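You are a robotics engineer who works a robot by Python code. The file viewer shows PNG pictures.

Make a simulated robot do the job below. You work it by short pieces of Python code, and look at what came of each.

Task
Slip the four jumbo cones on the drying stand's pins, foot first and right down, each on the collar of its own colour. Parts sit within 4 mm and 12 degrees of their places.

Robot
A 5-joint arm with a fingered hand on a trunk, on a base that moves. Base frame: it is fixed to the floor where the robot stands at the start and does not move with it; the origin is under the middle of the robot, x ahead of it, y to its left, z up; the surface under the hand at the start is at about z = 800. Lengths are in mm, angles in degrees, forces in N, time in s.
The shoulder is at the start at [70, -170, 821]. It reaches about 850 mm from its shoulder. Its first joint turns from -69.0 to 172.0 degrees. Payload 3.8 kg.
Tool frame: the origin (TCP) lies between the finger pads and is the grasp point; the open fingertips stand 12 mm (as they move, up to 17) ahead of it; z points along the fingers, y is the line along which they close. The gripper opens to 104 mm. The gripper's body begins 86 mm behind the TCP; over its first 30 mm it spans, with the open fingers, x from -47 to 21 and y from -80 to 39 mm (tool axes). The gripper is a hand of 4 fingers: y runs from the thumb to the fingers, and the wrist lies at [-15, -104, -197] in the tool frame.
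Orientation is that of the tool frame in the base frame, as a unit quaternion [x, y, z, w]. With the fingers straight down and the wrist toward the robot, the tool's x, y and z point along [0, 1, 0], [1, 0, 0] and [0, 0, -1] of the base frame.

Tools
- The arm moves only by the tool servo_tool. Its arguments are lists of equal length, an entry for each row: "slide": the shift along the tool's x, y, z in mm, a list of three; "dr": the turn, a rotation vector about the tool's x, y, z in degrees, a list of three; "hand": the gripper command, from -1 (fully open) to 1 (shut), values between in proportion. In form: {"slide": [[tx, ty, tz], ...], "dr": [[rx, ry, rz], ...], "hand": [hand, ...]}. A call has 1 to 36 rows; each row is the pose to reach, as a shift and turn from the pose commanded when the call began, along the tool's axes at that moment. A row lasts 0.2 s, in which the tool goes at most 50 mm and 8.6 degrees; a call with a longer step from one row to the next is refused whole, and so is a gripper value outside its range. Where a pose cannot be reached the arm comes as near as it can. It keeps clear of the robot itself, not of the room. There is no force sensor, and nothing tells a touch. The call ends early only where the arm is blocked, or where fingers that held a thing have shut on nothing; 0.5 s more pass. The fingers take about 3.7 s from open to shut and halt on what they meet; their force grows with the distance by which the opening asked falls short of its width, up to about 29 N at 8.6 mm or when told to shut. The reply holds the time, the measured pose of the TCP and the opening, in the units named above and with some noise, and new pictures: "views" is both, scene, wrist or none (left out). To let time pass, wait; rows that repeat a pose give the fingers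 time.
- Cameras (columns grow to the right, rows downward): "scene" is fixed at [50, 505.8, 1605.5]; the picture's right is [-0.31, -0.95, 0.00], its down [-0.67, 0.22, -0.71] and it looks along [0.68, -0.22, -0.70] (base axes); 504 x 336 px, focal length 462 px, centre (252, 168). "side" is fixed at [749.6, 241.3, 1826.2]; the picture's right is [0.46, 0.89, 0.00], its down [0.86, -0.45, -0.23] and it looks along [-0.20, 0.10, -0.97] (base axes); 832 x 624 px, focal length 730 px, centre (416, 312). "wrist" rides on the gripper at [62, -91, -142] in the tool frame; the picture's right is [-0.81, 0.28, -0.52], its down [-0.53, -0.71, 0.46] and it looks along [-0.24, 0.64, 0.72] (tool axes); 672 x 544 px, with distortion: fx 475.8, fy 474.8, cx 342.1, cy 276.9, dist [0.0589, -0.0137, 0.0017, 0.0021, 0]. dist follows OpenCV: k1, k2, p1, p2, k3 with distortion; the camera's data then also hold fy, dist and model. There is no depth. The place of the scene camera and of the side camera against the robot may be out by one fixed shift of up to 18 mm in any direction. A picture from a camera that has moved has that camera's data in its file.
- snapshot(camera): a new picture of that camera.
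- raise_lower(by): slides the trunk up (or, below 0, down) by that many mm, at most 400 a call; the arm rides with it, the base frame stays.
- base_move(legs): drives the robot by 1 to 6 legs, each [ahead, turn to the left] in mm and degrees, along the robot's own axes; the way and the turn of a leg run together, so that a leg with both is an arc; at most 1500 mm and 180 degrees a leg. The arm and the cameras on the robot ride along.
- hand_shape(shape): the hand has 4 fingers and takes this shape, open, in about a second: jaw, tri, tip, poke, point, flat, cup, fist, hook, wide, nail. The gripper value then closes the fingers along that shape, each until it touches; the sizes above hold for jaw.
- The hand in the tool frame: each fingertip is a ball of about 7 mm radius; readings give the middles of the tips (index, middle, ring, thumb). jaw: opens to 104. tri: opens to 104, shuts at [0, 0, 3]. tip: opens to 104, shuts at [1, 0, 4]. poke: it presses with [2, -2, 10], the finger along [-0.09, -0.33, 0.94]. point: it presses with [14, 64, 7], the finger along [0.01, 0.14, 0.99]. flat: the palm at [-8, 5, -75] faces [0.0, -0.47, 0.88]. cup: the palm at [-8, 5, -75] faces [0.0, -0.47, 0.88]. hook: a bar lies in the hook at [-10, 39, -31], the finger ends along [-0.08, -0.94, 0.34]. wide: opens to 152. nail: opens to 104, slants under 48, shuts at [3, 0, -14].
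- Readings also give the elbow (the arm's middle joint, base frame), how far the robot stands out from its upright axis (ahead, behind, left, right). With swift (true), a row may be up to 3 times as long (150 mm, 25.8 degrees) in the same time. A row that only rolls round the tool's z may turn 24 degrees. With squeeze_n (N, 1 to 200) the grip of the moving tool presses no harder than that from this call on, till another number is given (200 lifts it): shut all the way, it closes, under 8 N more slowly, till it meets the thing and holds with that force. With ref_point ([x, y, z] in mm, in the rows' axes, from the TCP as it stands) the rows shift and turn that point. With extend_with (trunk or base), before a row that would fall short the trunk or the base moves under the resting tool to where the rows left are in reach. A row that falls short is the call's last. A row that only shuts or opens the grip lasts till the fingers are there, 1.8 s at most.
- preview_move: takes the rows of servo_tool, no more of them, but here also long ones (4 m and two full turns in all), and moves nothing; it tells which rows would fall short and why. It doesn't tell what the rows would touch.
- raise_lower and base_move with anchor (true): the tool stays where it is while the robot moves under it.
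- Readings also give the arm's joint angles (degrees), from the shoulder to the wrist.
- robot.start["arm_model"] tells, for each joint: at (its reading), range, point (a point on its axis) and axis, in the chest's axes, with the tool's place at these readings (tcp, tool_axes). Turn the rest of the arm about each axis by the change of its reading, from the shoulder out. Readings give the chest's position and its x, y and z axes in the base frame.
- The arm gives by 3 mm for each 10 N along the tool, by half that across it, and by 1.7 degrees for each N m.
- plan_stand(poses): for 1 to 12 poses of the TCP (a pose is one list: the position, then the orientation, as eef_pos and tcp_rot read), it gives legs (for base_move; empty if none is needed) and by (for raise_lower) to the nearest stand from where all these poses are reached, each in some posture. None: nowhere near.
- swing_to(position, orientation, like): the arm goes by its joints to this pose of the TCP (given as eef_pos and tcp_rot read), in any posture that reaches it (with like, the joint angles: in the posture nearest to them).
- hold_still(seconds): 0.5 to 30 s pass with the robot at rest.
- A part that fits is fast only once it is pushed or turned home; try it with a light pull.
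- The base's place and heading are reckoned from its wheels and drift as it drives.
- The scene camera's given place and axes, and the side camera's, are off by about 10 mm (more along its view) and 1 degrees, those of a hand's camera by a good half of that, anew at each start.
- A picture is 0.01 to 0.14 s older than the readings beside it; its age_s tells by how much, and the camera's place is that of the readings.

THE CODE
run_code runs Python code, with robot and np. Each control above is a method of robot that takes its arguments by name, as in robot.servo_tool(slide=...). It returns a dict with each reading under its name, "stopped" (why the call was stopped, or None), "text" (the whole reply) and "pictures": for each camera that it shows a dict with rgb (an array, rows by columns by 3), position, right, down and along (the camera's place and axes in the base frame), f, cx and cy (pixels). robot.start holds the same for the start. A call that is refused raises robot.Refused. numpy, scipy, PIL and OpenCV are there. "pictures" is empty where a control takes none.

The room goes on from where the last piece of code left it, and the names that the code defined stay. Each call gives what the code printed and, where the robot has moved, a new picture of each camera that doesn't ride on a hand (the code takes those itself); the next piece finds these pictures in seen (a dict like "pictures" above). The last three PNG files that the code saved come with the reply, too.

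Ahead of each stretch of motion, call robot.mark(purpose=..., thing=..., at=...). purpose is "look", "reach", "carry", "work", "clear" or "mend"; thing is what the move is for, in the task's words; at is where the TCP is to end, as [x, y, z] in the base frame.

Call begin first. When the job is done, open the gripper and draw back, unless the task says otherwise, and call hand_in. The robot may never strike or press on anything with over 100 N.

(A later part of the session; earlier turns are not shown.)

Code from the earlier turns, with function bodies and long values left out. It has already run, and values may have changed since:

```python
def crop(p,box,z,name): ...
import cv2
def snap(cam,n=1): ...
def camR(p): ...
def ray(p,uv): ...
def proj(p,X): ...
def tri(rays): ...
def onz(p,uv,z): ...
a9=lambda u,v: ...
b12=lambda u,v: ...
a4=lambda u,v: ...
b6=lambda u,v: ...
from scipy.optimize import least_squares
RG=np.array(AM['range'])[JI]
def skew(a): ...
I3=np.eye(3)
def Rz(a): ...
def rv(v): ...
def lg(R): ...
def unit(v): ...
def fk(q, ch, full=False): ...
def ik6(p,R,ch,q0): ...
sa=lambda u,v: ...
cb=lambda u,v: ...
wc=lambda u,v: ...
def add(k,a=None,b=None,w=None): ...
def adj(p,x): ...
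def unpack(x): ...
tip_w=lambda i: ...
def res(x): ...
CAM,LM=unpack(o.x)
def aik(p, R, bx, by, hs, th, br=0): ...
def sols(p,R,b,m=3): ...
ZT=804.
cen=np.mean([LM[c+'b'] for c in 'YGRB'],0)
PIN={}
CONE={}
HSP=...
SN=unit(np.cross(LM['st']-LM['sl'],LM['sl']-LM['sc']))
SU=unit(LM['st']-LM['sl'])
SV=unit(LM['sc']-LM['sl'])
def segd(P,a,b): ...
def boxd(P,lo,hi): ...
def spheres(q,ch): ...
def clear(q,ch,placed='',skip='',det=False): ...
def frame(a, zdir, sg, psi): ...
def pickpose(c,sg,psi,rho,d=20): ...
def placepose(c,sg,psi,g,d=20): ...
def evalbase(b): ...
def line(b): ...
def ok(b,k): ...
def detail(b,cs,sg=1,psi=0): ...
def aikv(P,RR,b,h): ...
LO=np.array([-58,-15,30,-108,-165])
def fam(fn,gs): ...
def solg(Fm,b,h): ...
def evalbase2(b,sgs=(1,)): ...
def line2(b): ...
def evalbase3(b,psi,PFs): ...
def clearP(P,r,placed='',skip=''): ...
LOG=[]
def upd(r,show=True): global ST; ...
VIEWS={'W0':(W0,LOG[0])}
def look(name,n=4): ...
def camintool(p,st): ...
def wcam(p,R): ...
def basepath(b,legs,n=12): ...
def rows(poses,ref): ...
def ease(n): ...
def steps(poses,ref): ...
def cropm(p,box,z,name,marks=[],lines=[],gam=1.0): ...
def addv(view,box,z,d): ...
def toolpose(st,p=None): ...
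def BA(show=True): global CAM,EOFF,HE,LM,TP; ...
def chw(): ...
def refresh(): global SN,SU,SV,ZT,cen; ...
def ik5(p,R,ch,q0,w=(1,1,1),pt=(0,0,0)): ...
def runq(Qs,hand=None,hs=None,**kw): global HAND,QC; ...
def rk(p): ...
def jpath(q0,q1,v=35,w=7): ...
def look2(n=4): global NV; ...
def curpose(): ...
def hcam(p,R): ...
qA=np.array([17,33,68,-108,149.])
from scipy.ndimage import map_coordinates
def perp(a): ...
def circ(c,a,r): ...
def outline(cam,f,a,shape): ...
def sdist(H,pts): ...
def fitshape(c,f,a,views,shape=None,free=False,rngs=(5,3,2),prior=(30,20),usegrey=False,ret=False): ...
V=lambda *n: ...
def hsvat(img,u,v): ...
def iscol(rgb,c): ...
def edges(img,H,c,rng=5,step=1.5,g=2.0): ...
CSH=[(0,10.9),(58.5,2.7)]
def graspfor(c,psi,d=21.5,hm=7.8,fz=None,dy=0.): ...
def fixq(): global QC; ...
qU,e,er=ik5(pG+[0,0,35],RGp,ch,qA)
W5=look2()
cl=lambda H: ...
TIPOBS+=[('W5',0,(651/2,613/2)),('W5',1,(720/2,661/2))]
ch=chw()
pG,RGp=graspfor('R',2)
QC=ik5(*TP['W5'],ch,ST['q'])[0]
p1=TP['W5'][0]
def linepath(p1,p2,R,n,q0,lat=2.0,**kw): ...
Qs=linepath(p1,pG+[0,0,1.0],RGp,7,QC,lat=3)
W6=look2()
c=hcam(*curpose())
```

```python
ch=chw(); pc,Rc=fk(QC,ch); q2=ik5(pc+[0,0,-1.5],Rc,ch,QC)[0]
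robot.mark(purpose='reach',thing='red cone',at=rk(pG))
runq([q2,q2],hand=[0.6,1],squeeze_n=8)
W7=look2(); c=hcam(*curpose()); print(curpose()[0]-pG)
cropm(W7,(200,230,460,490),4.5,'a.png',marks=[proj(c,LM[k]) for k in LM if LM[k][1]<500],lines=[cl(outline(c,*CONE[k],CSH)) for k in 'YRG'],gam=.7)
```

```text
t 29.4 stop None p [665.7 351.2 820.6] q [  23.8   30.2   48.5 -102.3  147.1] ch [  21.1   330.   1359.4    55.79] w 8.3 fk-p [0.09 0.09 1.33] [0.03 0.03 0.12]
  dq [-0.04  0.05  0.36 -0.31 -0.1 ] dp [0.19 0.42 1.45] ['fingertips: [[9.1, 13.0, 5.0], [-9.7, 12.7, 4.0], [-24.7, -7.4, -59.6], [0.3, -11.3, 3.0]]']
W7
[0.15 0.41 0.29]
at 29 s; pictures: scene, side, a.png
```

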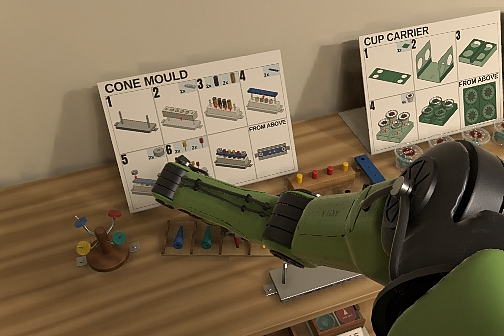

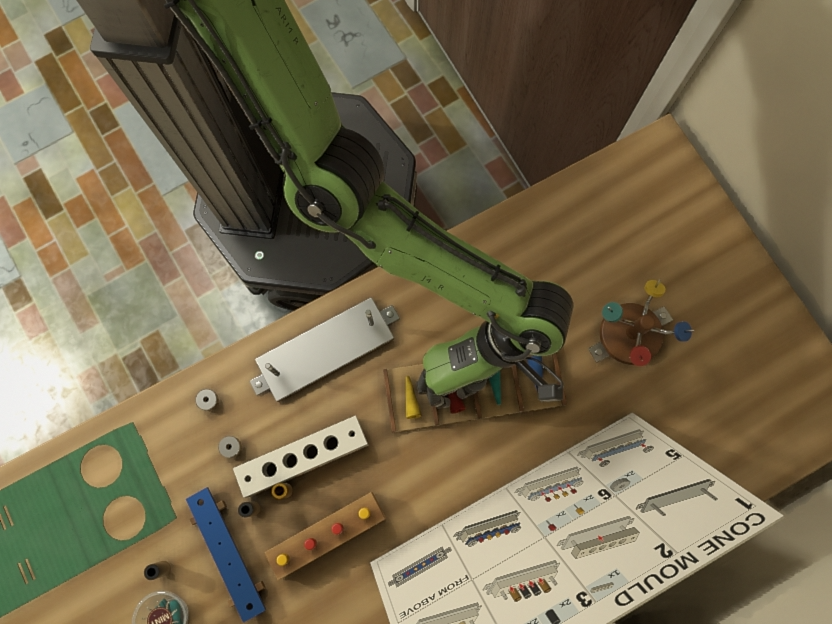

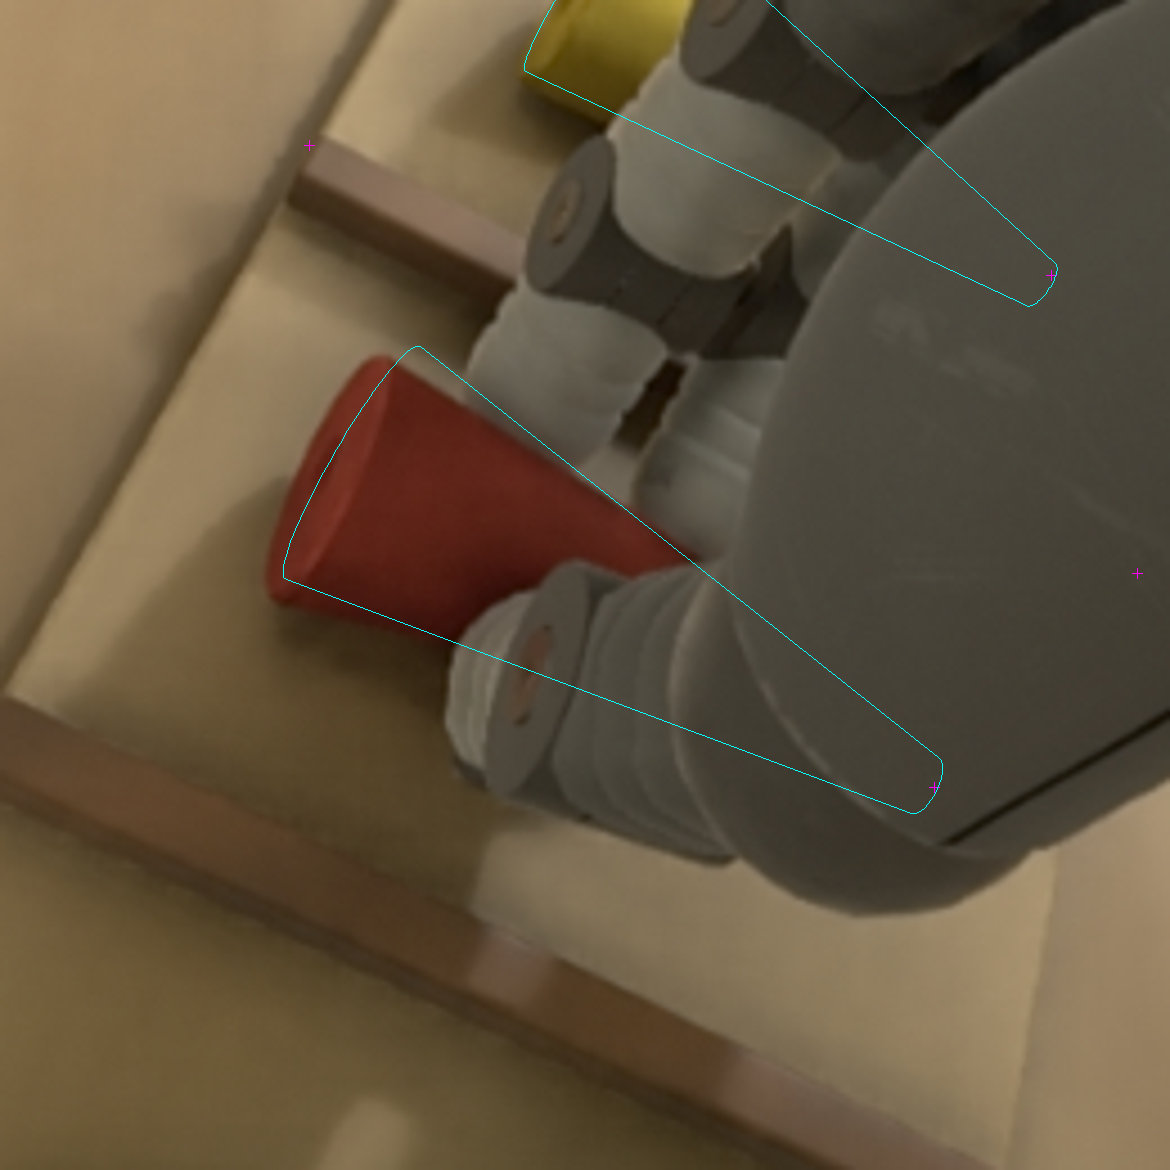

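```python
def inhand(c,img,f0,a0,extra=[],rngs=(14,8,4,2),**kw):
    p,R=curpose(); cam=hcam(p,R)
    f,a,E=fitshape(c,p+R@f0,R@a0,[(img,cam)]+extra,rngs=rngs,ret=True,**kw)
    ft,at=R.T@(f-p),R.T@a; print('  in tool f',ft,'a',np.round(at,3).tolist(),'psi %.1f yaw %.1f'%(np.degrees(np.arcsin(-at[2])),np.degrees(np.arcsin(at[1]))))
    for i in (0,1,3):
        v=ST['tips'][i]-ft; h=v@at; w=v-h*at; print('   tip',i,'along %.1f'%h,'radial',w,'gap %.1f'%(np.linalg.norm(w)-(10.9-h*.14)))
    cropm(img,(200,230,460,490),4.5,'a.png',marks=list(E[0][::4]),lines=[cl(outline(cam,f,a,CSH)),cl(proj(cam,circ(f,a,10.9))),cl(proj(cam,circ(f,a,3.7)))],gam=.7)
    return ft,at
S7=snap('side',4); C7=snap('scene',4)
FT,AT_=inhand('R',W7,np.array([23,-2,4.]),unit([-1,.14,0]),extra=[(S7,CAM['side']),(C7,CAM['scene'])])
FT,AT_=inhand('R',W7,FT,AT_)
p,R=curpose()
cropm(S7,(415,360,495,430),10,'b.png',lines=[cl(outline(CAM['side'],p+R@FT,R@AT_,CSH))],gam=.7)
cropm(C7,(210,210,260,260),14,'c.png',lines=[cl(outline(CAM['scene'],p+R@FT,R@AT_,CSH))],gam=.7)
```

```text
R f [691.08 339.57 818.55] a [-0.974, 0.177, -0.143] az 169.7 el -8.2  n [122, 47, 19] med 0.15 sd [0.06 0.09 0.16 0.2  0.32]
  in tool f [22.4  -2.36  6.63] a [-0.99, 0.139, -0.026] psi 1.5 yaw 8.0
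   tip 0 along 15.3 radial [ 1.89 13.22 -1.23] gap 4.7
   tip 1 along 33.9 radial [ 1.5  10.32 -1.74] gap 4.4
   tip 3 along 20.7 radial [ -1.58 -11.83  -3.09] gap 4.3
R f [691.19 339.84 819.06] a [-0.974, 0.177, -0.144] az 169.7 el -8.3  n [123] med 0.09 sd [0.1  0.12 0.24 0.3  0.43]
  in tool f [22.5  -2.65  6.14] a [-0.99, 0.139, -0.025] psi 1.5 yaw 8.0
   tip 0 along 15.5 radial [ 1.91 13.5  -0.75] gap 4.9
   tip 1 along 34.1 radial [ 1.52 10.62 -1.27] gap 4.7
   tip 3 along 20.9 radial [ -1.55 -11.54  -2.61] gap 4.0
at 29 s; pictures: a.png, b.png, c.png
```

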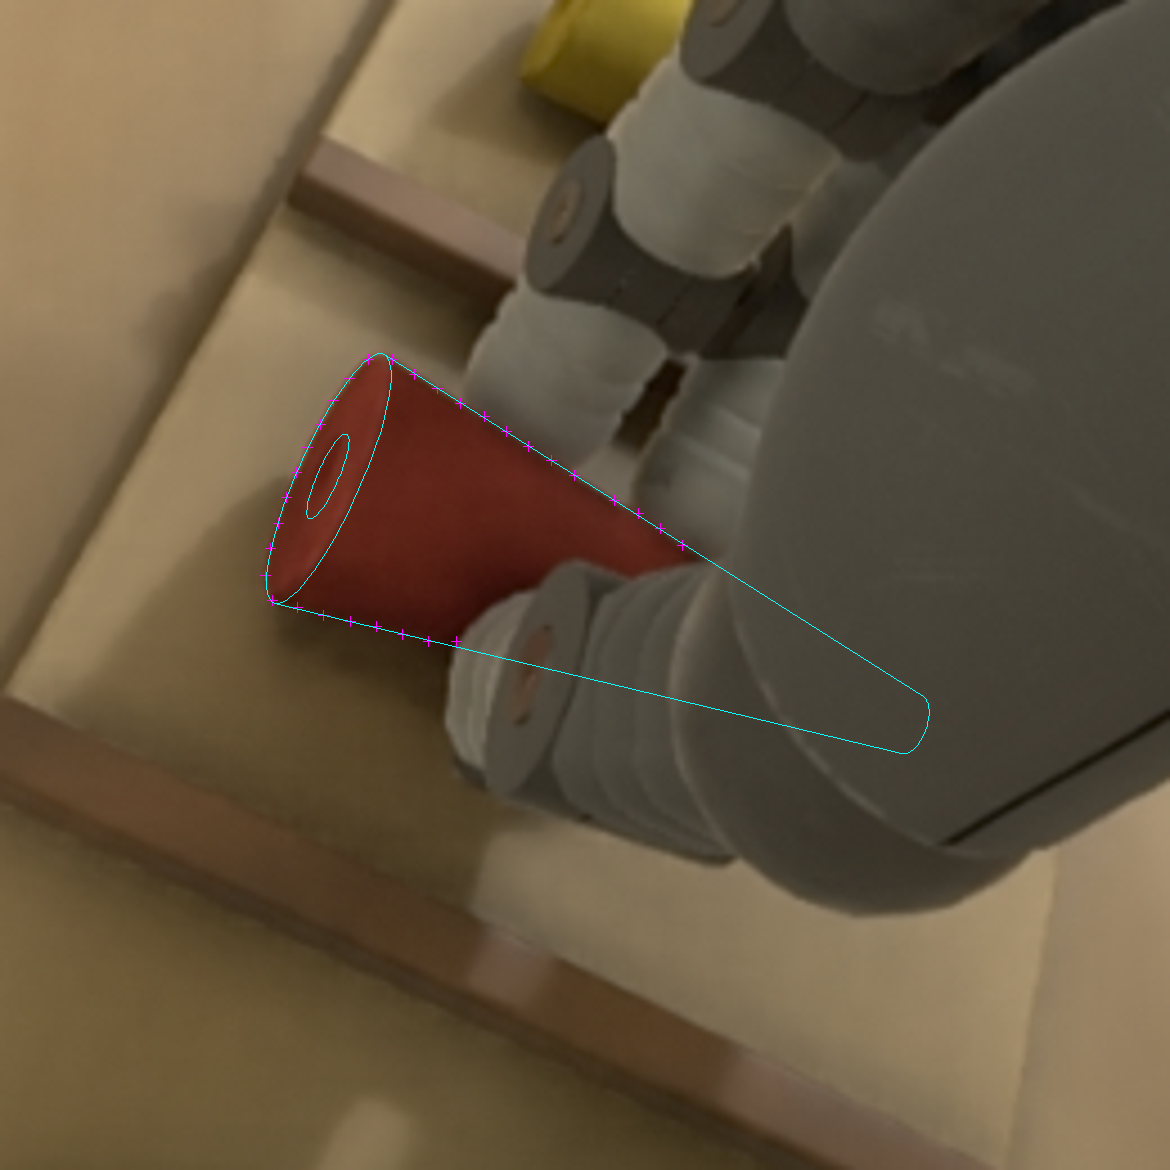

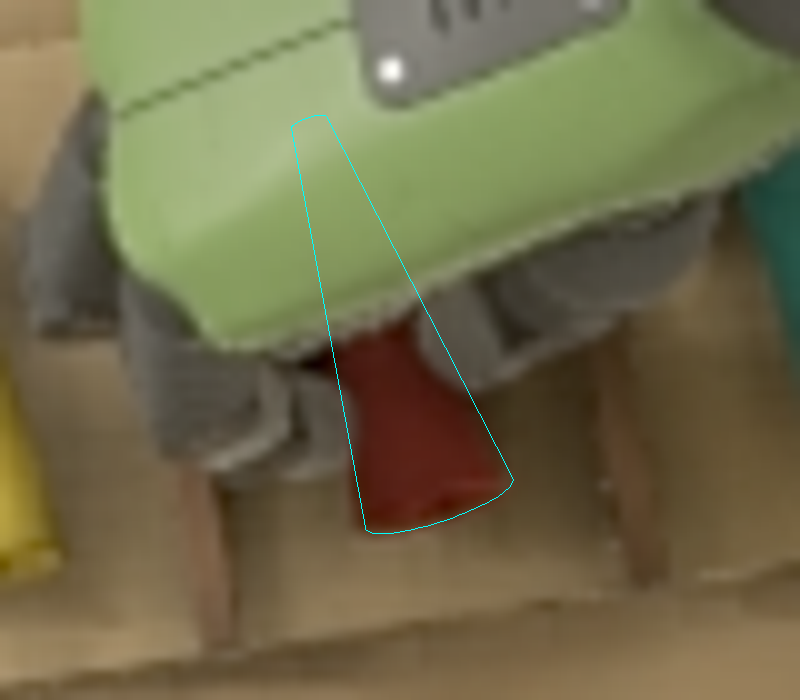

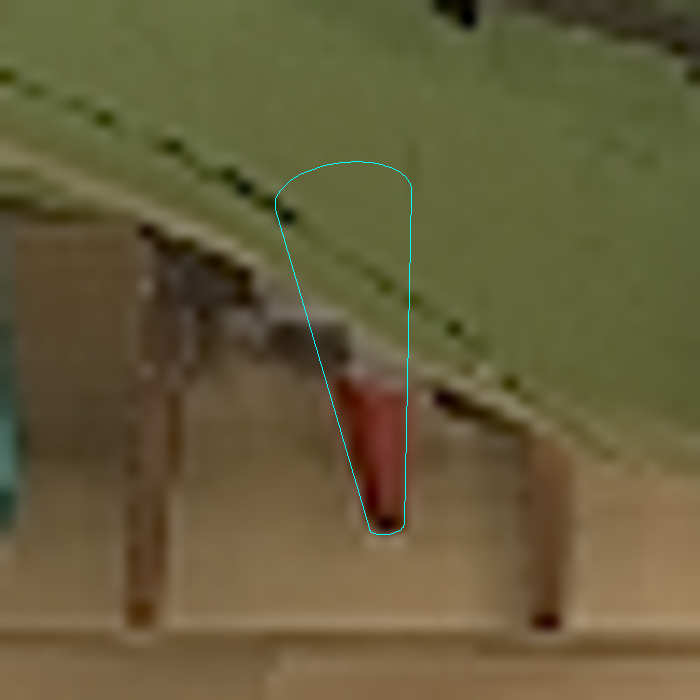

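```python
def ikplace(c,sd,ch,q0,ft=None,at=None,off=(0,0,0)):
    ft=FT if ft is None else ft; at=AT_ if at is None else at; b,a=PIN[c]
    def f(q):
        P,Q=fk(q,ch); return np.r_[10*(P+Q@ft-b-sd*a-np.array(off)),57.3*(Q@at-a)]
    lo=RG[:,0]+3;hi=RG[:,1]-3; lo[2]=20
    o=least_squares(f,np.clip(q0,lo+.01,hi-.01),bounds=(lo,hi)); return o.x,np.linalg.norm(o.fun[3:])
def placefam(c,ft,at,sd=0):
    b,a=PIN[c]; R1=frame(at,np.array([0,0,1.]),1,0)
    def fn(g):
        R=frame(a,rv(a*g)@np.array([0,0,-1.]),1,0)@R1.T; return b+sd*a-R@ft,R
    return fam(fn,np.arange(-180,181,1.))
ch=chw(); b=ch[[0,1,3]]
for c in 'RY':
  Fm=placefam(c,FT,AT_)
  for h in (1200,1250,1300,1330,1359,1390,1420):
    for g,q in solg(Fm,b,h):
        cc=np.array([b[0],b[1],h,b[2]]); q40,e=ikplace(c,40,cc,q)
        print(c,h,round(g),q.round(),q40.round(),round(e,2),'twist',lg(fk(q,cc)[1].T@fk(q40,cc)[1]).round(),{k:v for k,v in clear(q,cc,placed='R',skip=c,det=True).items() if v<50})
```

```text
R 1200 76 [  5.  42.  72.  30. -11.] [ 6. 47. 71. 34. -6.] 0.0 twist [-3.  0. -0.] {'table': -7, 'stuff': 1, 'post': 36, 'G': 24}
R 1250 71 [  6.  36.  66.  31. -16.] [  6.  42.  67.  33. -11.] 0.0 twist [-3.  0. -0.] {'table': 0, 'stuff': 17, 'post': 35, 'G': 25}
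R 1300 67 [  9.  32.  57.  34. -21.] [  8.  37.  61.  33. -16.] 0.0 twist [-2.  0. -0.] {'table': 7, 'stuff': 42, 'post': 34, 'G': 24}
R 1330 64 [ 12.  29.  50.  37. -24.] [ 10.  34.  55.  35. -20.] 0.0 twist [-2.  0. -0.] {'table': 10, 'post': 34, 'G': 24}
R 1359 62 [ 15.  26.  41.  40. -27.] [ 12.  31.  49.  37. -22.] 0.0 twist [-2.  0. -0.] {'table': 14, 'post': 33, 'G': 23}
Y 1200 -120 [  5.  21.  95. -10. -92.] [  7.  19. 101. -18. -94.] 0.0 twist [ 0. -0.  0.] {'table': 15, 'post': 48, 'G': 30}
Y 1250 -120 [  5.  18.  85.  -1. -94.] [  6.  17.  93.  -9. -96.] 0.0 twist [-0.  0.  0.] {'table': 15, 'post': 48, 'G': 30}
Y 1300 -120 [  7.  16.  73.   9. -97.] [  6.  15.  83.   1. -98.] 0.0 twist [-0.  0.  0.] {'table': 15, 'post': 48, 'G': 30}
Y 1330 -120 [  9.  14.  65.  16. -98.] [  7.  14.  75.   7. -99.] 0.0 twist [-1.  0.  0.] {'table': 14, 'post': 48, 'G': 30}
Y 1359 -121 [  12.   13.   54.   24. -100.] [   9.   12.   67.   14. -100.] 0.0 twist [-1.  0. -0.] {'table': 13, 'post': 49, 'G': 31}
Y 1390 -122 [  17.   12.   39.   34. -101.] [  11.   11.   57.   21. -101.] 0.0 twist [-1.  0. -0.] {'table': 12, 'post': 49, 'G': 31}
at 29 s; pictures: none, as the robot has not moved
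```

```python
from scipy.special import comb
def clearvec(q,ch,placed,held):
    P,r=spheres(q,ch); p,R=fk(q,ch)
    ex=np.array([[0,0,3,16],[0,18,3,12],[0,-18,3,12]]+([[18,0,5,13],[-30,4,5,6]] if held else []),float)
    P=np.vstack([P,p+ex[:,:3]@R.T]); r=np.r_[r,ex[:,3]]; d={}
    d['table']=boxd(P,[440,-2000,0],[1200,900,ZT]); d['tray']=boxd(P,[590,245,ZT],[755,505,830])
    d['wall']=np.minimum(855-P[:,1],1060-P[:,0])
    L=np.stack([(P-LM['sl'])@SU,(P-LM['sl'])@SV,(P-LM['sl'])@SN],-1); d['sign']=boxd(L,[0,0,-100],[302,422,0])
    d['stuff']=np.minimum(boxd(P,[485,-600,ZT],[790,205,865]),segd(P,np.array([522,286,ZT]),np.array([522,286,875.]))-5)
    d['post']=segd(P,np.r_[cen[:2],ZT],np.r_[cen[:2],880])-11
    for c in 'YGRB':
        b,a=PIN[c]; d[c]=np.minimum(segd(P,b-3*a,b)-14,segd(P,b,b+a*(58 if c in placed else 16))-(7 if c in placed else 2))
    return {k:(v-r).min() for k,v in d.items()}
def bez(C,ts):
    n=len(C)-1; return np.array([sum(comb(n,i)*t**i*(1-t)**(n-i)*C[i] for i in range(n+1)) for t in ts])
def plan(q0,q0b,q1b,q1,ch,placed,held,want=45):
    ts=np.linspace(0,1,25)
    def C(x): return [q0,q0b,x[:5],x[5:],q1b,q1]
    def f(x):
        Qs=bez(C(x),ts); PS=[fk(q,ch) for q in Qs]; P=np.array([p for p,_ in PS])
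        pen=[max(0,want*min(1,t*6,(1-t)*5)-v)*3 for t,q in zip(ts[2:-1],Qs[2:-1]) for v in clearvec(q,ch,placed,held).values()]
        lim=np.r_[np.maximum(0,np.array([-60,-18,28,-110,-166])-Qs).ravel(),np.maximum(0,Qs-np.array([162,80,138,110,166])).ravel()]*20
        return np.r_[np.diff(P,axis=0).ravel(),(np.diff(Qs,axis=0)*[5,5,4,3,2]).ravel(),pen,lim]
    o=least_squares(f,np.r_[q0b+(q1b-q0b)/3,q0b+(q1b-q0b)*2/3],max_nfev=25)
    return bez(C(o.x),np.linspace(0,1,300))
def resample(D,ch,v=32,w=7.5):
    PS=[fk(q,ch) for q in D]
    ds=[max(np.linalg.norm(PS[i+1][0]-PS[i][0])/v,np.linalg.norm(lg(PS[i][1].T@PS[i+1][1]))/w,np.abs(D[i+1]-D[i]).max()/9) for i in range(len(D)-1)]
    cs=np.r_[0,np.cumsum(ds)]
    for n in range(2,200):
        i=np.arange(n); sp=np.minimum(1,np.minimum((i+1)/3.,(n-i)/3.5))
        if sp.sum()>=cs[-1]: break
    u=np.cumsum(sp)/sp.sum()*cs[-1]
    return [np.array([np.interp(x,cs,D[:,j]) for j in range(5)]) for x in u]
def showpath(Qs,ch,placed,held,k=2):
    print(len(Qs),'rows')
    for i in list(range(0,len(Qs)-1,k))+[len(Qs)-1]:
        q=Qs[i]; d=clearvec(q,ch,placed,held); print(i,q.round(),fk(q,ch)[0].round(),{a:round(v) for a,v in d.items() if v<55})
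ch=chw(); pc,Rc=fk(QC,ch)
q0b=QC+(ik5(pc+[0,0,20],Rc,ch,QC)[0]-QC)*4
qP,_=ikplace('R',42,ch,[12,31,49,37,-22]); qPb=qP+(ikplace('R',42,ch,qP,off=(0,0,20))[0]-qP)*2.5
D=plan(QC,q0b,qPb,qP,ch,'',True); Qs=resample(D,ch); showpath(Qs,ch,'',True)
```

```text
32 rows
0 [  23.   31.   51. -104.  147.] [670. 346. 830.] {'table': 9, 'tray': -16}
2 [  23.   33.   60. -106.  137.] [693. 367. 870.] {'table': 49, 'tray': 21}
4 [  23.   35.   66. -104.  124.] [719. 390. 902.] {'tray': 53}
6 [ 23.  36.  70. -99. 112.] [740. 409. 926.] {}
8 [ 22.  38.  73. -93. 100.] [758. 424. 943.] {}
10 [ 21.  39.  75. -86.  88.] [773. 437. 955.] {}
12 [ 20.  40.  76. -78.  77.] [786. 447. 962.] {}
14 [ 19.  40.  76. -69.  66.] [797. 457. 965.] {}
16 [ 17.  41.  75. -59.  55.] [806. 466. 964.] {'sign': 54}
18 [ 15.  41.  74. -48.  44.] [813. 476. 959.] {'sign': 48}
20 [ 13.  40.  72. -35.  34.] [816. 487. 953.] {'sign': 44}
22 [ 11.  40.  70. -22.  23.] [814. 498. 947.] {'sign': 44}
24 [10. 39. 66. -8. 12.] [808. 511. 943.] {'sign': 48}
26 [ 9. 37. 62.  7.  1.] [797. 526. 943.] {'R': 46}
28 [  9.  35.  57.  23. -11.] [780. 541. 949.] {'tray': 53, 'R': 31}
30 [ 11.  32.  51.  35. -20.] [766. 554. 952.] {'tray': 29, 'R': 23}
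31 [ 12.  31.  49.  37. -22.] [764. 556. 946.] {'table': 47, 'tray': 20, 'R': 16}
at 29 s; pictures: none, as the robot has not moved
```

```python
ONTRAY='YGB'
HSP[15]=[59,-99,-151,21]
def trayd(P):
    o=LM['tr1']; e1=unit(np.r_[(LM['tr2']-o)[:2],0]); e2=np.cross([0,0,1.],e1); L=np.stack([(P-o)@e1,(P-o)@e2,P[:,2]],-1)
    d=boxd(L,[0,-4,ZT],[90,248,814])
    for c in ONTRAY:
        f,a=CONE[c]
        for h,r in [(4,11.5),(14,9.5),(26,8),(38,6.5),(52,5)]: d=np.minimum(d,np.linalg.norm(P-f-h*a,axis=1)-r)
    return d
_cv=clearvec
def clearvec(q,ch,placed,held,tips=True):
    P,r=spheres(q,ch); p,R=fk(q,ch)
    if tips:
        ex=np.array([[0,0,3,16],[0,18,3,12],[0,-18,3,12]]+([[18,0,5,13],[-30,4,5,6]] if held else []),float)
        P=np.vstack([P,p+ex[:,:3]@R.T]); r=np.r_[r,ex[:,3]]
    d={}
    d['table']=boxd(P,[440,-2000,0],[1200,900,ZT]); d['tray']=trayd(P)
    d['wall']=np.minimum(855-P[:,1],1060-P[:,0])
    L=np.stack([(P-LM['sl'])@SU,(P-LM['sl'])@SV,(P-LM['sl'])@SN],-1); d['sign']=boxd(L,[0,0,-100],[302,422,0])
    d['stuff']=np.minimum(boxd(P,[485,-600,ZT],[790,205,865]),segd(P,np.array([522,286,ZT]),np.array([522,286,875.]))-5)
    d['post']=segd(P,np.r_[cen[:2],ZT],np.r_[cen[:2],880])-11
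    for c in 'YGRB':
        b,a=PIN[c]; d[c]=np.minimum(segd(P,b-3*a,b)-14,segd(P,b,b+a*(58 if c in placed else 16))-(5 if c in placed else 2))
        if c in placed: d[c]=np.minimum(d[c],segd(P,b,b+a*25)-9)
    return {k:(v-r).min() for k,v in d.items()}
def placeopts(c,b,ft,at,hs,placed):
    Fm=placefam(c,ft,at)
    for h in hs:
        for g,q in solg(Fm,b,h):
            cc=np.array([b[0],b[1],h,b[2]]); p,R=fk(q,cc)
            print(c,np.round(b),h,'g',round(g),q.round(),'cam',(p+R@HE[0]).round(),{k:round(v) for k,v in clearvec(q,cc,placed,False,False).items() if v<50 and k!=c})
LO[2]=22
placeopts('R',b,FT,AT_,(1300,1330,1359,1375,1390),'')
for th in (52,48,44,40): placeopts('R',[b[0],b[1],th],FT,AT_,(1250,1300,1359,1390),'')
```

```text
R [ 24. 328.  55.] 1300 g 67 [  9.  32.  57.  34. -21.] cam [621. 461. 843.] {'table': 15, 'tray': 22, 'stuff': 42, 'post': 36, 'G': 24}
R [ 24. 328.  55.] 1330 g 64 [ 12.  29.  50.  37. -24.] cam [616. 465. 847.] {'table': 19, 'tray': 30, 'post': 35, 'G': 24}
R [ 24. 328.  55.] 1359 g 62 [ 15.  26.  41.  40. -27.] cam [612. 469. 851.] {'table': 23, 'tray': 37, 'post': 35, 'G': 23}
R [ 24. 328.  55.] 1375 g 60 [ 18.  25.  34.  43. -29.] cam [609. 472. 853.] {'table': 26, 'tray': 42, 'post': 35, 'G': 23}
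R [ 24. 328.  55.] 1390 g 58 [ 21.  24.  27.  46. -31.] cam [606. 475. 856.] {'table': 28, 'tray': 47, 'post': 35, 'G': 24}
R [ 24. 328.  52.] 1250 g 62 [  8.  31.  74.  15. -22.] cam [612. 469. 851.] {'table': 23, 'tray': 37, 'stuff': 29, 'post': 35, 'G': 23}
R [ 24. 328.  52.] 1300 g 60 [ 11.  27.  63.  22. -26.] cam [608. 473. 853.] {'table': 26, 'tray': 43, 'post': 35, 'G': 23}
R [ 24. 328.  52.] 1359 g 57 [ 16.  23.  46.  32. -31.] cam [603. 478. 858.] {'table': 31, 'post': 35, 'G': 24, 'B': 50}
R [ 24. 328.  52.] 1390 g 55 [ 22.  20.  32.  39. -34.] cam [599. 482. 861.] {'table': 34, 'post': 34, 'G': 24, 'B': 48}
R [ 24. 328.  48.] 1250 g 53 [ 12.  24.  78.   2. -29.] cam [597. 486. 863.] {'table': 37, 'post': 34, 'G': 25, 'B': 47}
R [ 24. 328.  48.] 1300 g 53 [ 14.  21.  67.  12. -32.] cam [596. 486. 864.] {'table': 37, 'post': 34, 'G': 25, 'B': 47}
R [ 24. 328.  48.] 1359 g 52 [ 19.  18.  49.  25. -36.] cam [595. 489. 865.] {'table': 39, 'post': 34, 'G': 26, 'B': 46}
R [ 24. 328.  48.] 1390 g 51 [ 24.  16.  34.  33. -38.] cam [593. 491. 867.] {'table': 41, 'post': 34, 'G': 26, 'B': 46}
R [ 24. 328.  44.] 1250 g 48 [ 16.  17.  78.  -5. -37.] cam [589. 498. 872.] {'table': 45, 'post': 34, 'G': 28, 'B': 44}
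R [ 24. 328.  44.] 1300 g 48 [ 17.  15.  67.   6. -39.] cam [589. 497. 871.] {'table': 45, 'post': 34, 'G': 28, 'B': 44}
R [ 24. 328.  44.] 1359 g 48 [ 21.  13.  49.  20. -41.] cam [589. 498. 872.] {'table': 45, 'post': 34, 'G': 28, 'B': 44}
R [ 24. 328.  44.] 1390 g 47 [ 27.  12.  34.  30. -43.] cam [588. 499. 873.] {'table': 46, 'post': 34, 'G': 28, 'B': 44}
R [ 24. 328.  40.] 1250 g 44 [ 20.  10.  77.  -8. -44.] cam [584. 506. 877.] {'post': 34, 'G': 29, 'B': 42}
R [ 24. 328.  40.] 1300 g 45 [ 20.   9.  66.   3. -44.] cam [585. 505. 876.] {'post': 34, 'G': 29, 'B': 42}
R [ 24. 328.  40.] 1359 g 45 [ 24.   8.  47.  17. -46.] cam [584. 505. 876.] {'post': 34, 'G': 29, 'B': 42}
R [ 24. 328.  40.] 1390 g 44 [ 30.   7.  30.  28. -47.] cam [584. 506. 877.] {'post': 34, 'G': 29, 'B': 42}
at 29 s; pictures: none, as the robot has not moved
```

```python
qL=ik5(pc+[3,3,42],Rc,ch,QC)[0]; qL=ik5(pc+[3,3,42],fk(qL+[0,0,0,4,-6],ch)[1],ch,QC)[0]; print(qL)
robot.mark(purpose='carry',thing='red cone',at=rk(fk(ikplace('R',0,ch,qP)[0],ch)[0]))
runq([QC+(qL-QC)*t for t in (.15,.45,.8,1)])
W8=look2(); FT,AT_=inhand('R',W8,FT,AT_)
```

```text
[  19.66   32.47   62.23 -109.99  140.84]
t 30.7 stop stopped in row 4: the held thing left the tool; the commanded pose is now the measured one p [668.3 354.5 862.3] q [  19.7   32.5   62.6 -110.3  141. ] ch [  21.2   330.1  1359.4    55.78] w 0.0 fk-p [0.68 0.45 2.13] [-0.14  0.04  0.01]
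  dq [ 0.04  0.03  0.37 -0.31  0.16] dp [0.33 1.   1.95] ['fingertips: [[8.4, 4.8, 4.4], [-9.5, 4.5, 4.5], [-24.5, -7.1, -55.5], [-0.2, -4.5, 2.5]]', 'stopped in row 4: the held thing left the tool; the commanded pose is now the measured one']
W8
R f [695.26 341.56 819.4 ] a [-0.983, 0.133, -0.129] az 172.3 el -7.4  n [200] med 0.10 sd [0.05 0.12 0.24 0.16 0.31]
  in tool f [17.17  1.41 47.49] a [-0.997, 0.062, -0.037] psi 2.1 yaw 3.6
   tip 0 along 10.5 radial [  1.75   2.74 -42.7 ] gap 33.4
   tip 1 along 28.4 radial [  1.63   1.32 -41.94] gap 35.1
   tip 3 along 18.6 radial [  1.2   -7.07 -44.3 ] gap 36.6
at 31 s; pictures: scene, side, a.png
```

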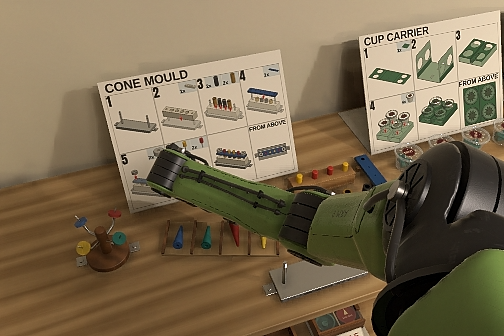

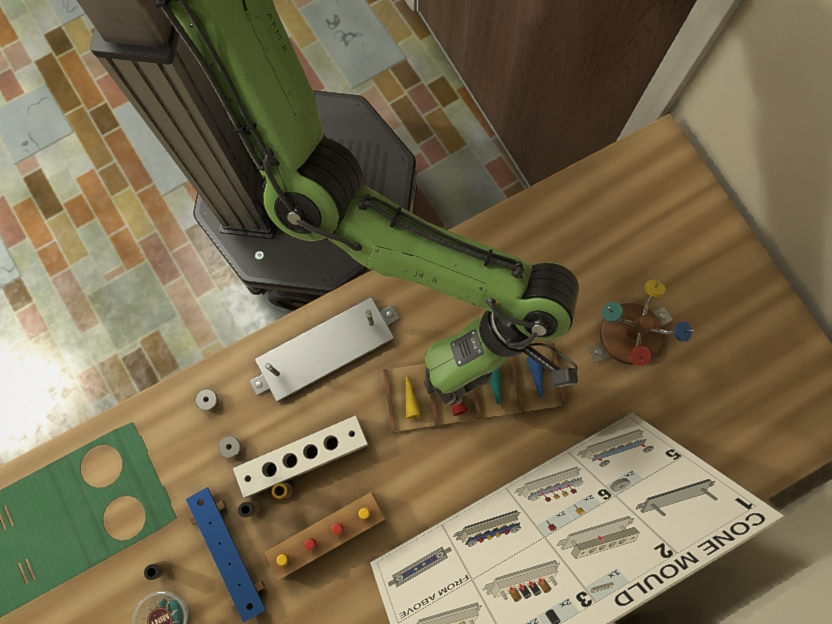

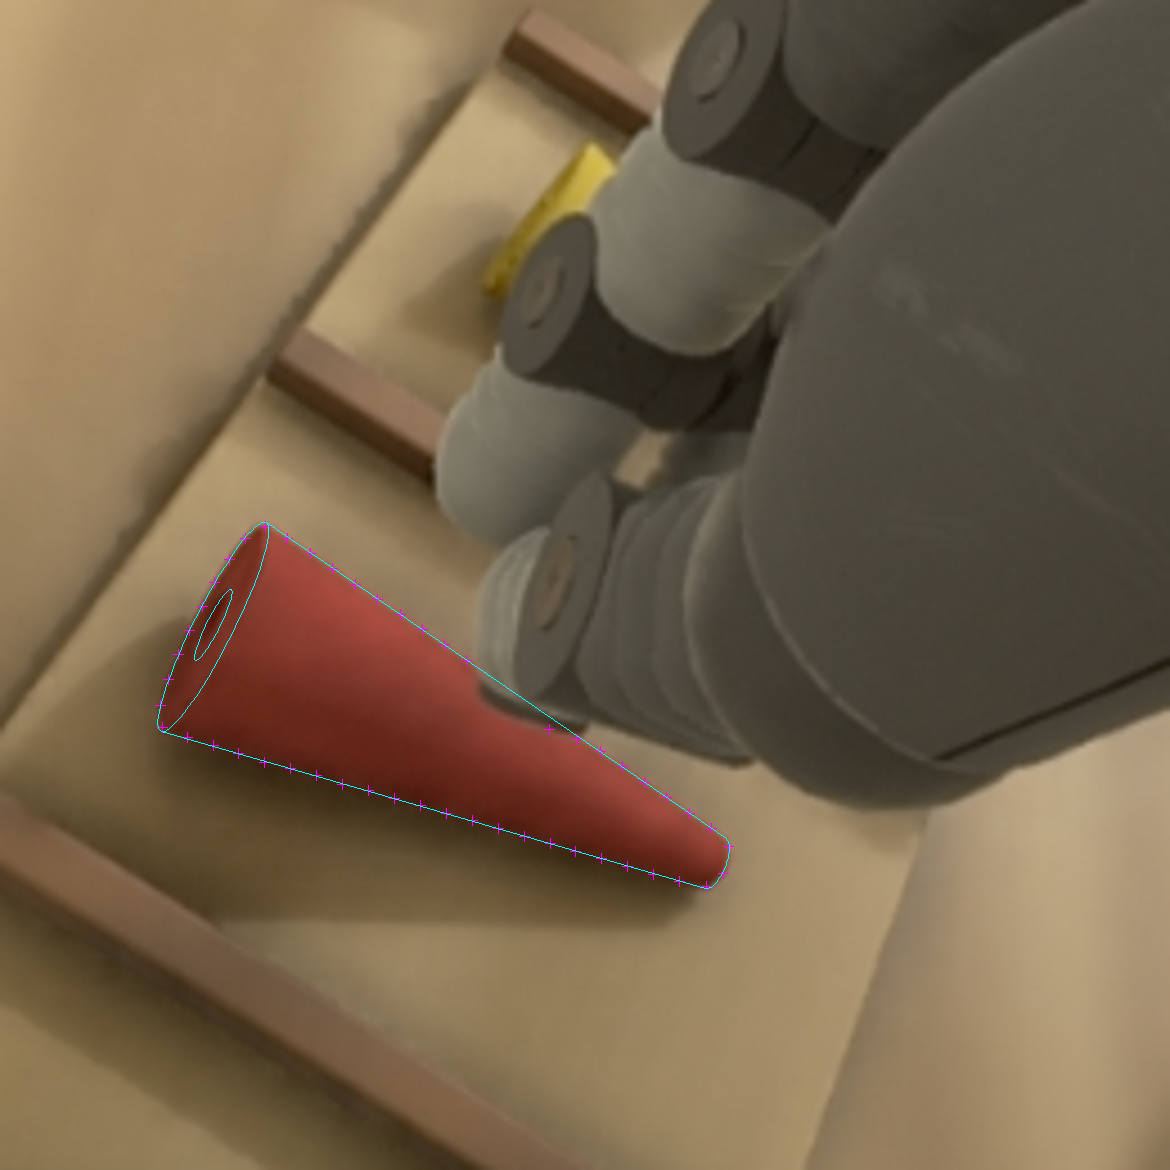

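```python
ct=hcam(np.zeros(3),I3)
def onx(uv,x):
    o,d=ray(ct,uv); return o+d*(x-o[0])/d[0]
T45=lambda u,v:(200+u/4.5,230+v/4.5)
for nm,uv,xs in [('idx DIP',T45(565,215),(14,15,16)),('idx PIP',T45(735,5),(14,15,16)),('th IP',T45(530,675),(8,9,10))]:
    print(nm,[onx(uv,x) for x in xs])
print(LOG[-2]['r']['text']); print(LOG[-1]['r']['text'])
def ballring(c,r): 
    return cl(proj(ct,circ(c,unit(c-HE[0]),r)))
st=VIEWS['W6'][1]; cropm(W6,(270,260,400,460),6,'a.png',lines=[ballring(st['tips'][i],7) for i in (0,1,3)],gam=.55)
st=VIEWS['W7'][1]; cropm(W7,(250,260,400,460),6,'b.png',lines=[ballring(st['tips'][i],7) for i in (0,1,3)],gam=.55)
S8=snap('side',4); C8=snap('scene',4)
fixq(); p,R=curpose()
CONE['R']=fitshape('R',p+R@FT,R@AT_,[(W8,hcam(p,R)),(S8,CAM['side']),(C8,CAM['scene'])])
```

```text
idx DIP [array([14.  , 30.41,  1.09]), array([15.  , 27.51, -2.33]), array([16.  , 24.62, -5.74])]
idx PIP [array([ 14.  ,  41.29, -22.03]), array([ 15.  ,  38.13, -24.91]), array([ 16.  ,  34.98, -27.78])]
th IP [array([  8.  , -20.78, -15.13]), array([  9.  , -22.26, -17.79]), array([ 10.  , -23.74, -20.45])]
t: 29.4
eef_pos: [665.7, 351.2, 820.6]
tcp_rot: [0.984, -0.156, 0.085, 0.009]
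width: 8.3
shape: tri
fingertips: [[9.1, 13.0, 5.0], [-9.7, 12.7, 4.0], [-24.7, -7.4, -59.6], [0.3, -11.3, 3.0]]
joint angles: [23.8, 30.2, 0.0, 48.5, 0.0, -102.3, 147.1]
elbow: [422.6, 315.6, 1101.0]
joints allow a turn about the tool's z of: [0.0, 0.0]
trunk travel left (down, up): [-811.0, 129.0]
robot x, y, heading: [22.6, 329.3, 55.5]
stands out: [522.0, 272.0, 309.0, 548.0]
chest position: [21.1, 330.0, 1359.4]
chest axes: [[0.5623, 0.827, 0.0], [-0.827, 0.5623, 0.0002], [0.0001, -0.0001, 1.0]]
t: 30.7
eef_pos: [668.3, 354.5, 862.3]
tcp_rot: [0.992, -0.095, 0.083, 0.01]
width: 0.0
shape: tri
fingertips: [[8.4, 4.8, 4.4], [-9.5, 4.5, 4.5], [-24.5, -7.1, -55.5], [-0.2, -4.5, 2.5]]
joint angles: [19.7, 32.5, 0.0, 62.6, 0.0, -110.3, 141.0]
elbow: [419.0, 293.0, 1095.8]
joints allow a turn about the tool's z of: [0.0, 0.0]
trunk travel left (down, up): [-811.0, 129.0]
robot x, y, heading: [22.6, 329.3, 55.5]
stands out: [519.0, 272.0, 309.0, 548.0]
chest position: [21.2, 330.1, 1359.4]
chest axes: [[0.5623, 0.8269, -0.0001], [-0.8269, 0.5623, 0.0003], [0.0003, -0.0001, 1.0]]
stopped in row 4: the held thing left the tool; the commanded pose is now the measured one
R f [695.16 340.96 818.15] a [-0.983, 0.139, -0.118] az 172.0 el -6.8  n [200, 38, 48] med 0.18 sd [0.05 0.09 0.19 0.15 0.29]
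at 31 s; pictures: a.png, b.png
```

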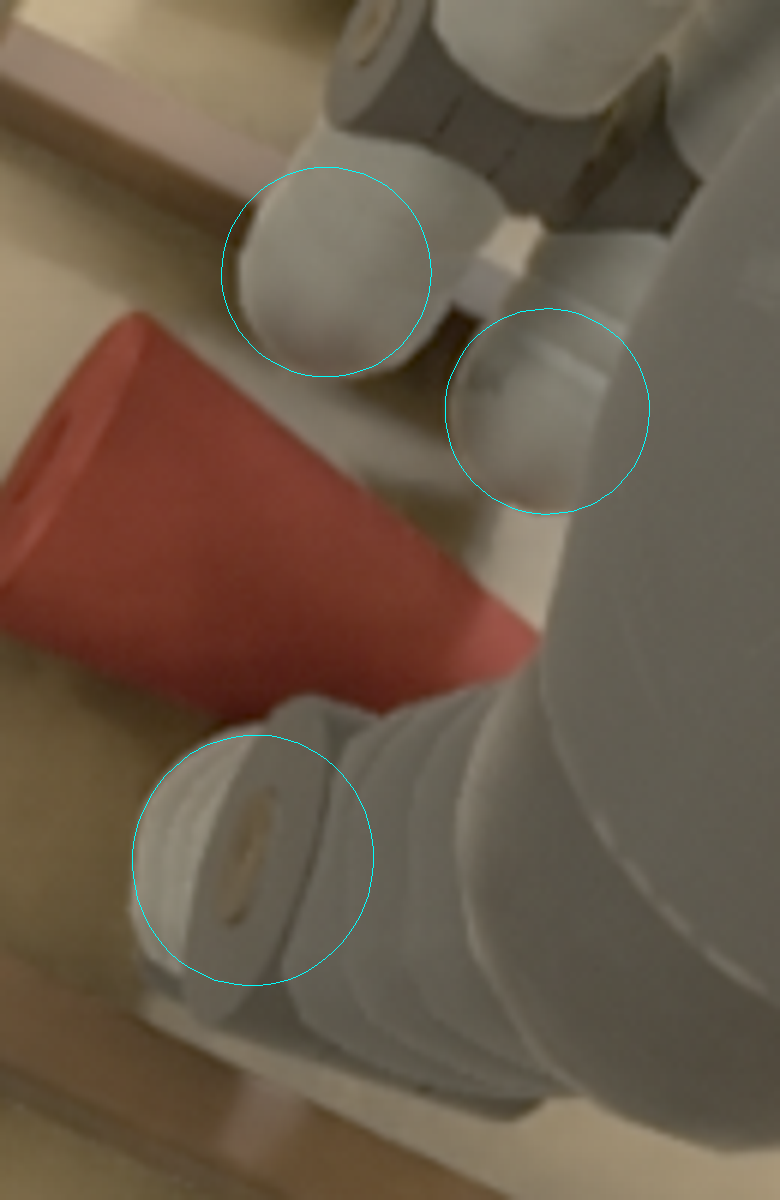

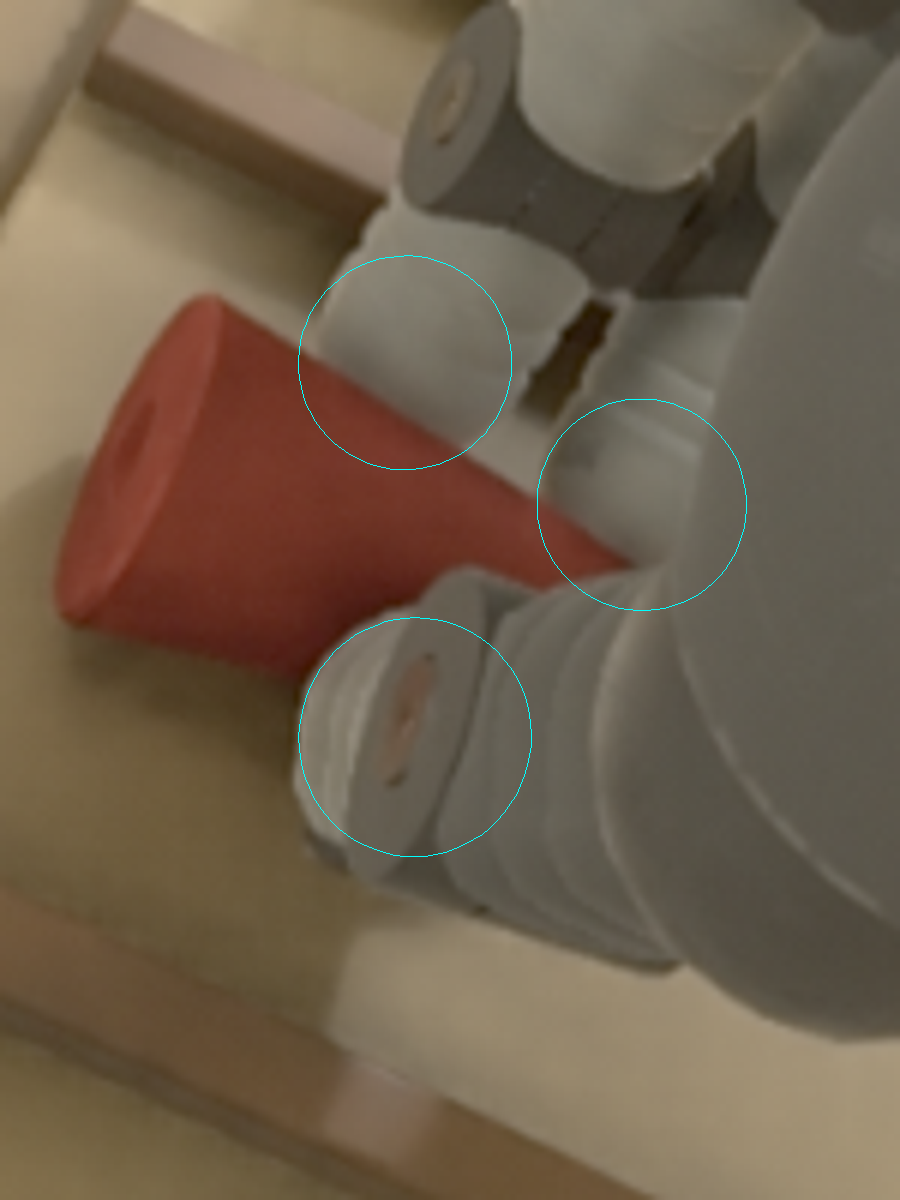

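```python
def graspfor(c,psi=0,fx=18.,yaw=8.,dz=0.,dy=0.):
    f,a=CONE[c]; h=unit([a[0],a[1],0]); a=h*np.cos(np.radians(8))-np.array([0,0,np.sin(np.radians(8))])
    R=Rz(-yaw)@frame(a,np.array([0,0,-1.]),1,psi)
    return f+a*fx-R@np.array([0,.3+dy,3.6])+[0,0,dz],R
CONE['R']=(np.array([695.2,341.3,819.]),unit([-.983,.135,-.135]))
ch=chw(); pG,RGp=graspfor('R',0,yaw=9,dy=-.5); print(pG,ik5(pG,RGp,ch,QC))
robot.mark(purpose='mend',thing='red cone',at=rk(pG))
Qs=linepath(curpose()[0],pG+[0,0,19],RGp,6,QC,lat=1.5)
runq(Qs,hand=0.56,squeeze_n=2)
W9=look2(); p,R=curpose(); f_,a_=inhand('R',W9,R.T@(CONE['R'][0]-p),R.T@CONE['R'][1],rngs=(6,3,2)); print(p-pG)
```

```text
[677.   343.68 820.06] (array([ 26.52,  30.66,  43.41, -99.7 , 143.68]), array([-0., -0.,  0.]), array([ 0.67, -0.22,  0.16]))
t 32.3 stop None p [674.  350.4 839.5] q [  25.6   31.4   48.4 -104.7  143.2] ch [  21.2   330.2  1359.4    55.78] w 20.4 fk-p [0.31 1.   0.18] [-0.05  0.12 -0.05]
  dq [ 0.32 -0.03 -0.34 -0.17 -0.2 ] dp [-0.2   0.84  0.62] ['fingertips: [[9.3, 18.2, 4.7], [-8.5, 18.8, 4.5], [-25.0, -7.4, -55.7], [0.4, -18.5, 3.7]]']
W9
R f [694.58 341.45 818.99] a [-0.981, 0.11, -0.159] az 173.6 el -9.1  n [110] med 0.05 sd [0.11 0.13 0.28 0.3  0.46]
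  in tool f [14.91 -2.69 22.84] a [-0.984, 0.178, 0.025] psi -1.4 yaw 10.2
   tip 0 along 8.8 radial [  3.02  19.33 -18.36] gap 17.2
   tip 1 along 26.4 radial [  2.55  16.8  -19.  ] gap 18.3
   tip 3 along 11.0 radial [ -3.7  -17.76 -19.41] gap 17.2
[-0.29  0.52 19.53]
at 32 s; pictures: scene, side, a.png
```

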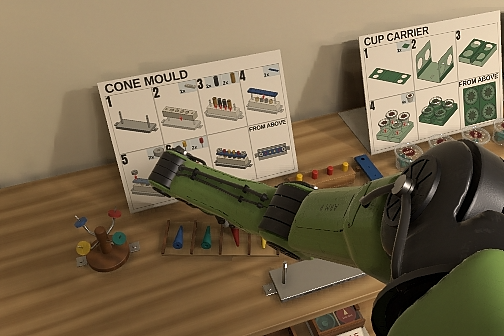

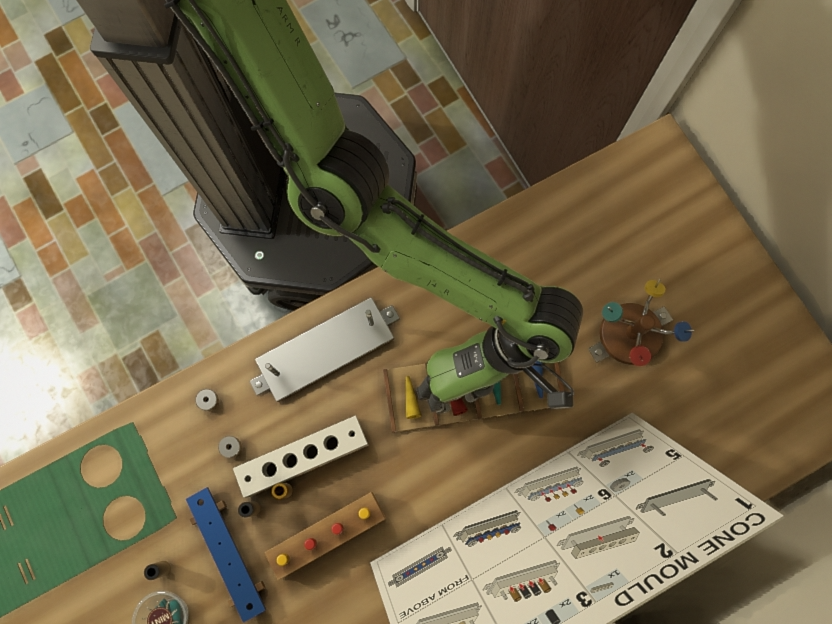

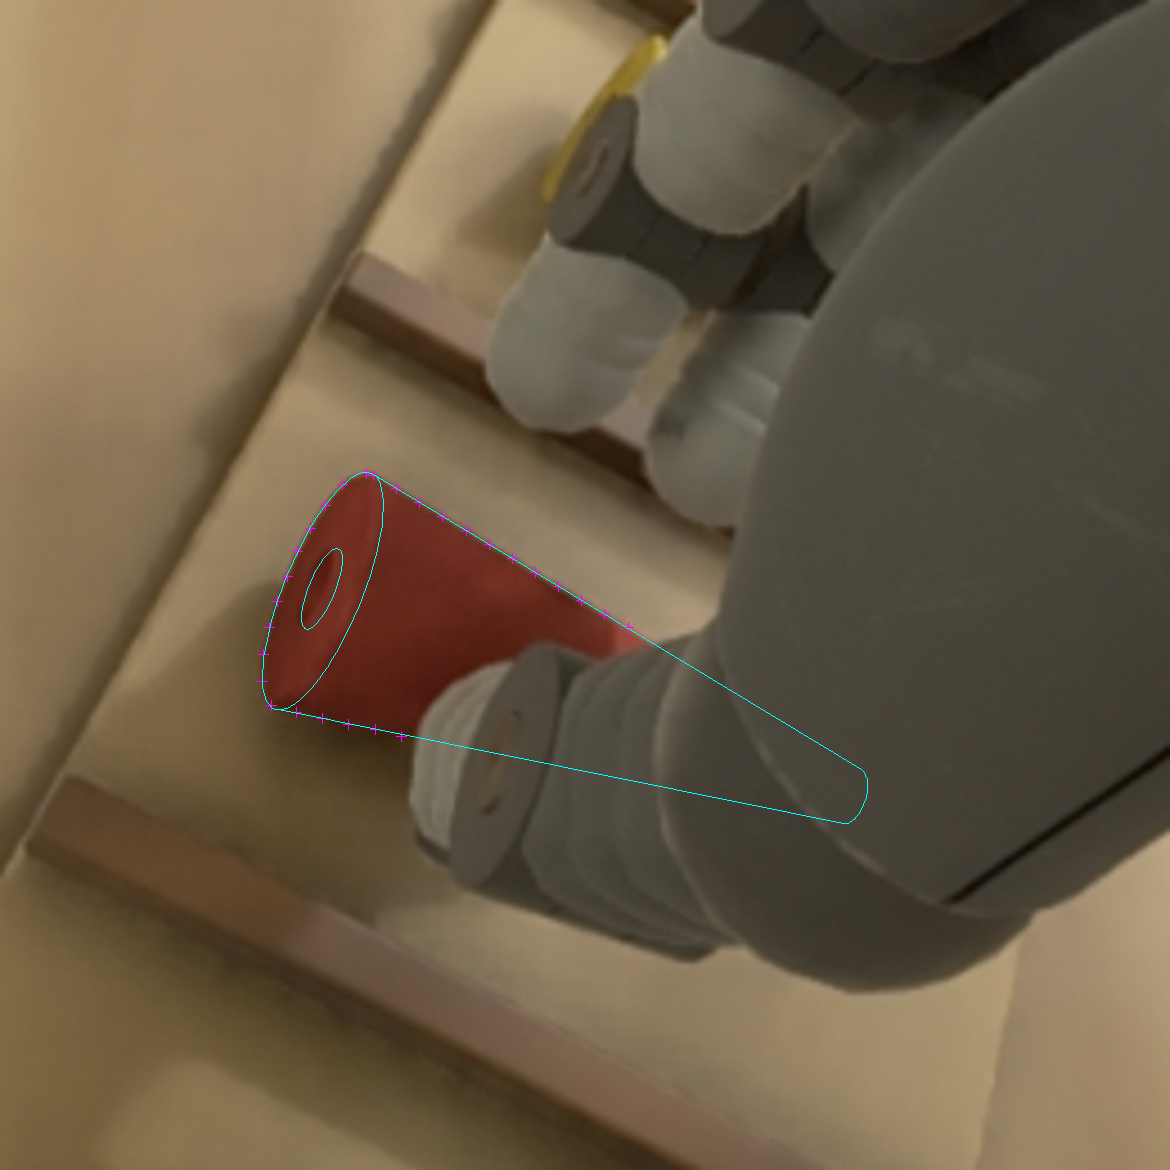

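```python
pc=fk(QC,ch)[0]
Qs=linepath(pc,pG+[0,-.3,-.6],RGp,5,QC,lat=1)
runq(Qs)
W10=look2(); p,R=curpose(); f_,a_=inhand('R',W10,R.T@(CONE['R'][0]-p),R.T@CONE['R'][1],rngs=(6,3,2)); print(p-pG)
```

```text
t 33.6 stop None p [673.5 349.5 819.7] q [ 26.5  30.7  43.4 -99.7 143.7] ch [  21.    330.   1359.4    55.78] w 20.9 fk-p [0.97 0.37 0.44] [-0.02 -0.02 -0.09]
  dq [-0.03  0.04  0.14 -0.15  0.02] dp [ 0.13 -0.19  0.68] ['fingertips: [[9.3, 18.2, 4.7], [-9.0, 18.5, 4.3], [-25.0, -7.4, -55.7], [0.4, -18.5, 3.7]]']
W10
R f [695.18 342.75 821.41] a [-0.98, 0.108, -0.164] az 173.7 el -9.5  n [117] med 0.23 sd [0.13 0.17 0.36 0.33 0.51]
  in tool f [17.93 -5.21  1.01] a [-0.983, 0.183, 0.029] psi -1.7 yaw 10.6
   tip 0 along 12.9 radial [ 4.03 21.04  3.31] gap 12.6
   tip 1 along 30.9 radial [ 3.44 18.04  2.39] gap 11.9
   tip 3 along 14.9 radial [ -2.92 -16.02   2.25] gap 7.6
[-0.46 -0.7  -0.14]
at 34 s; pictures: scene, side, a.png
```

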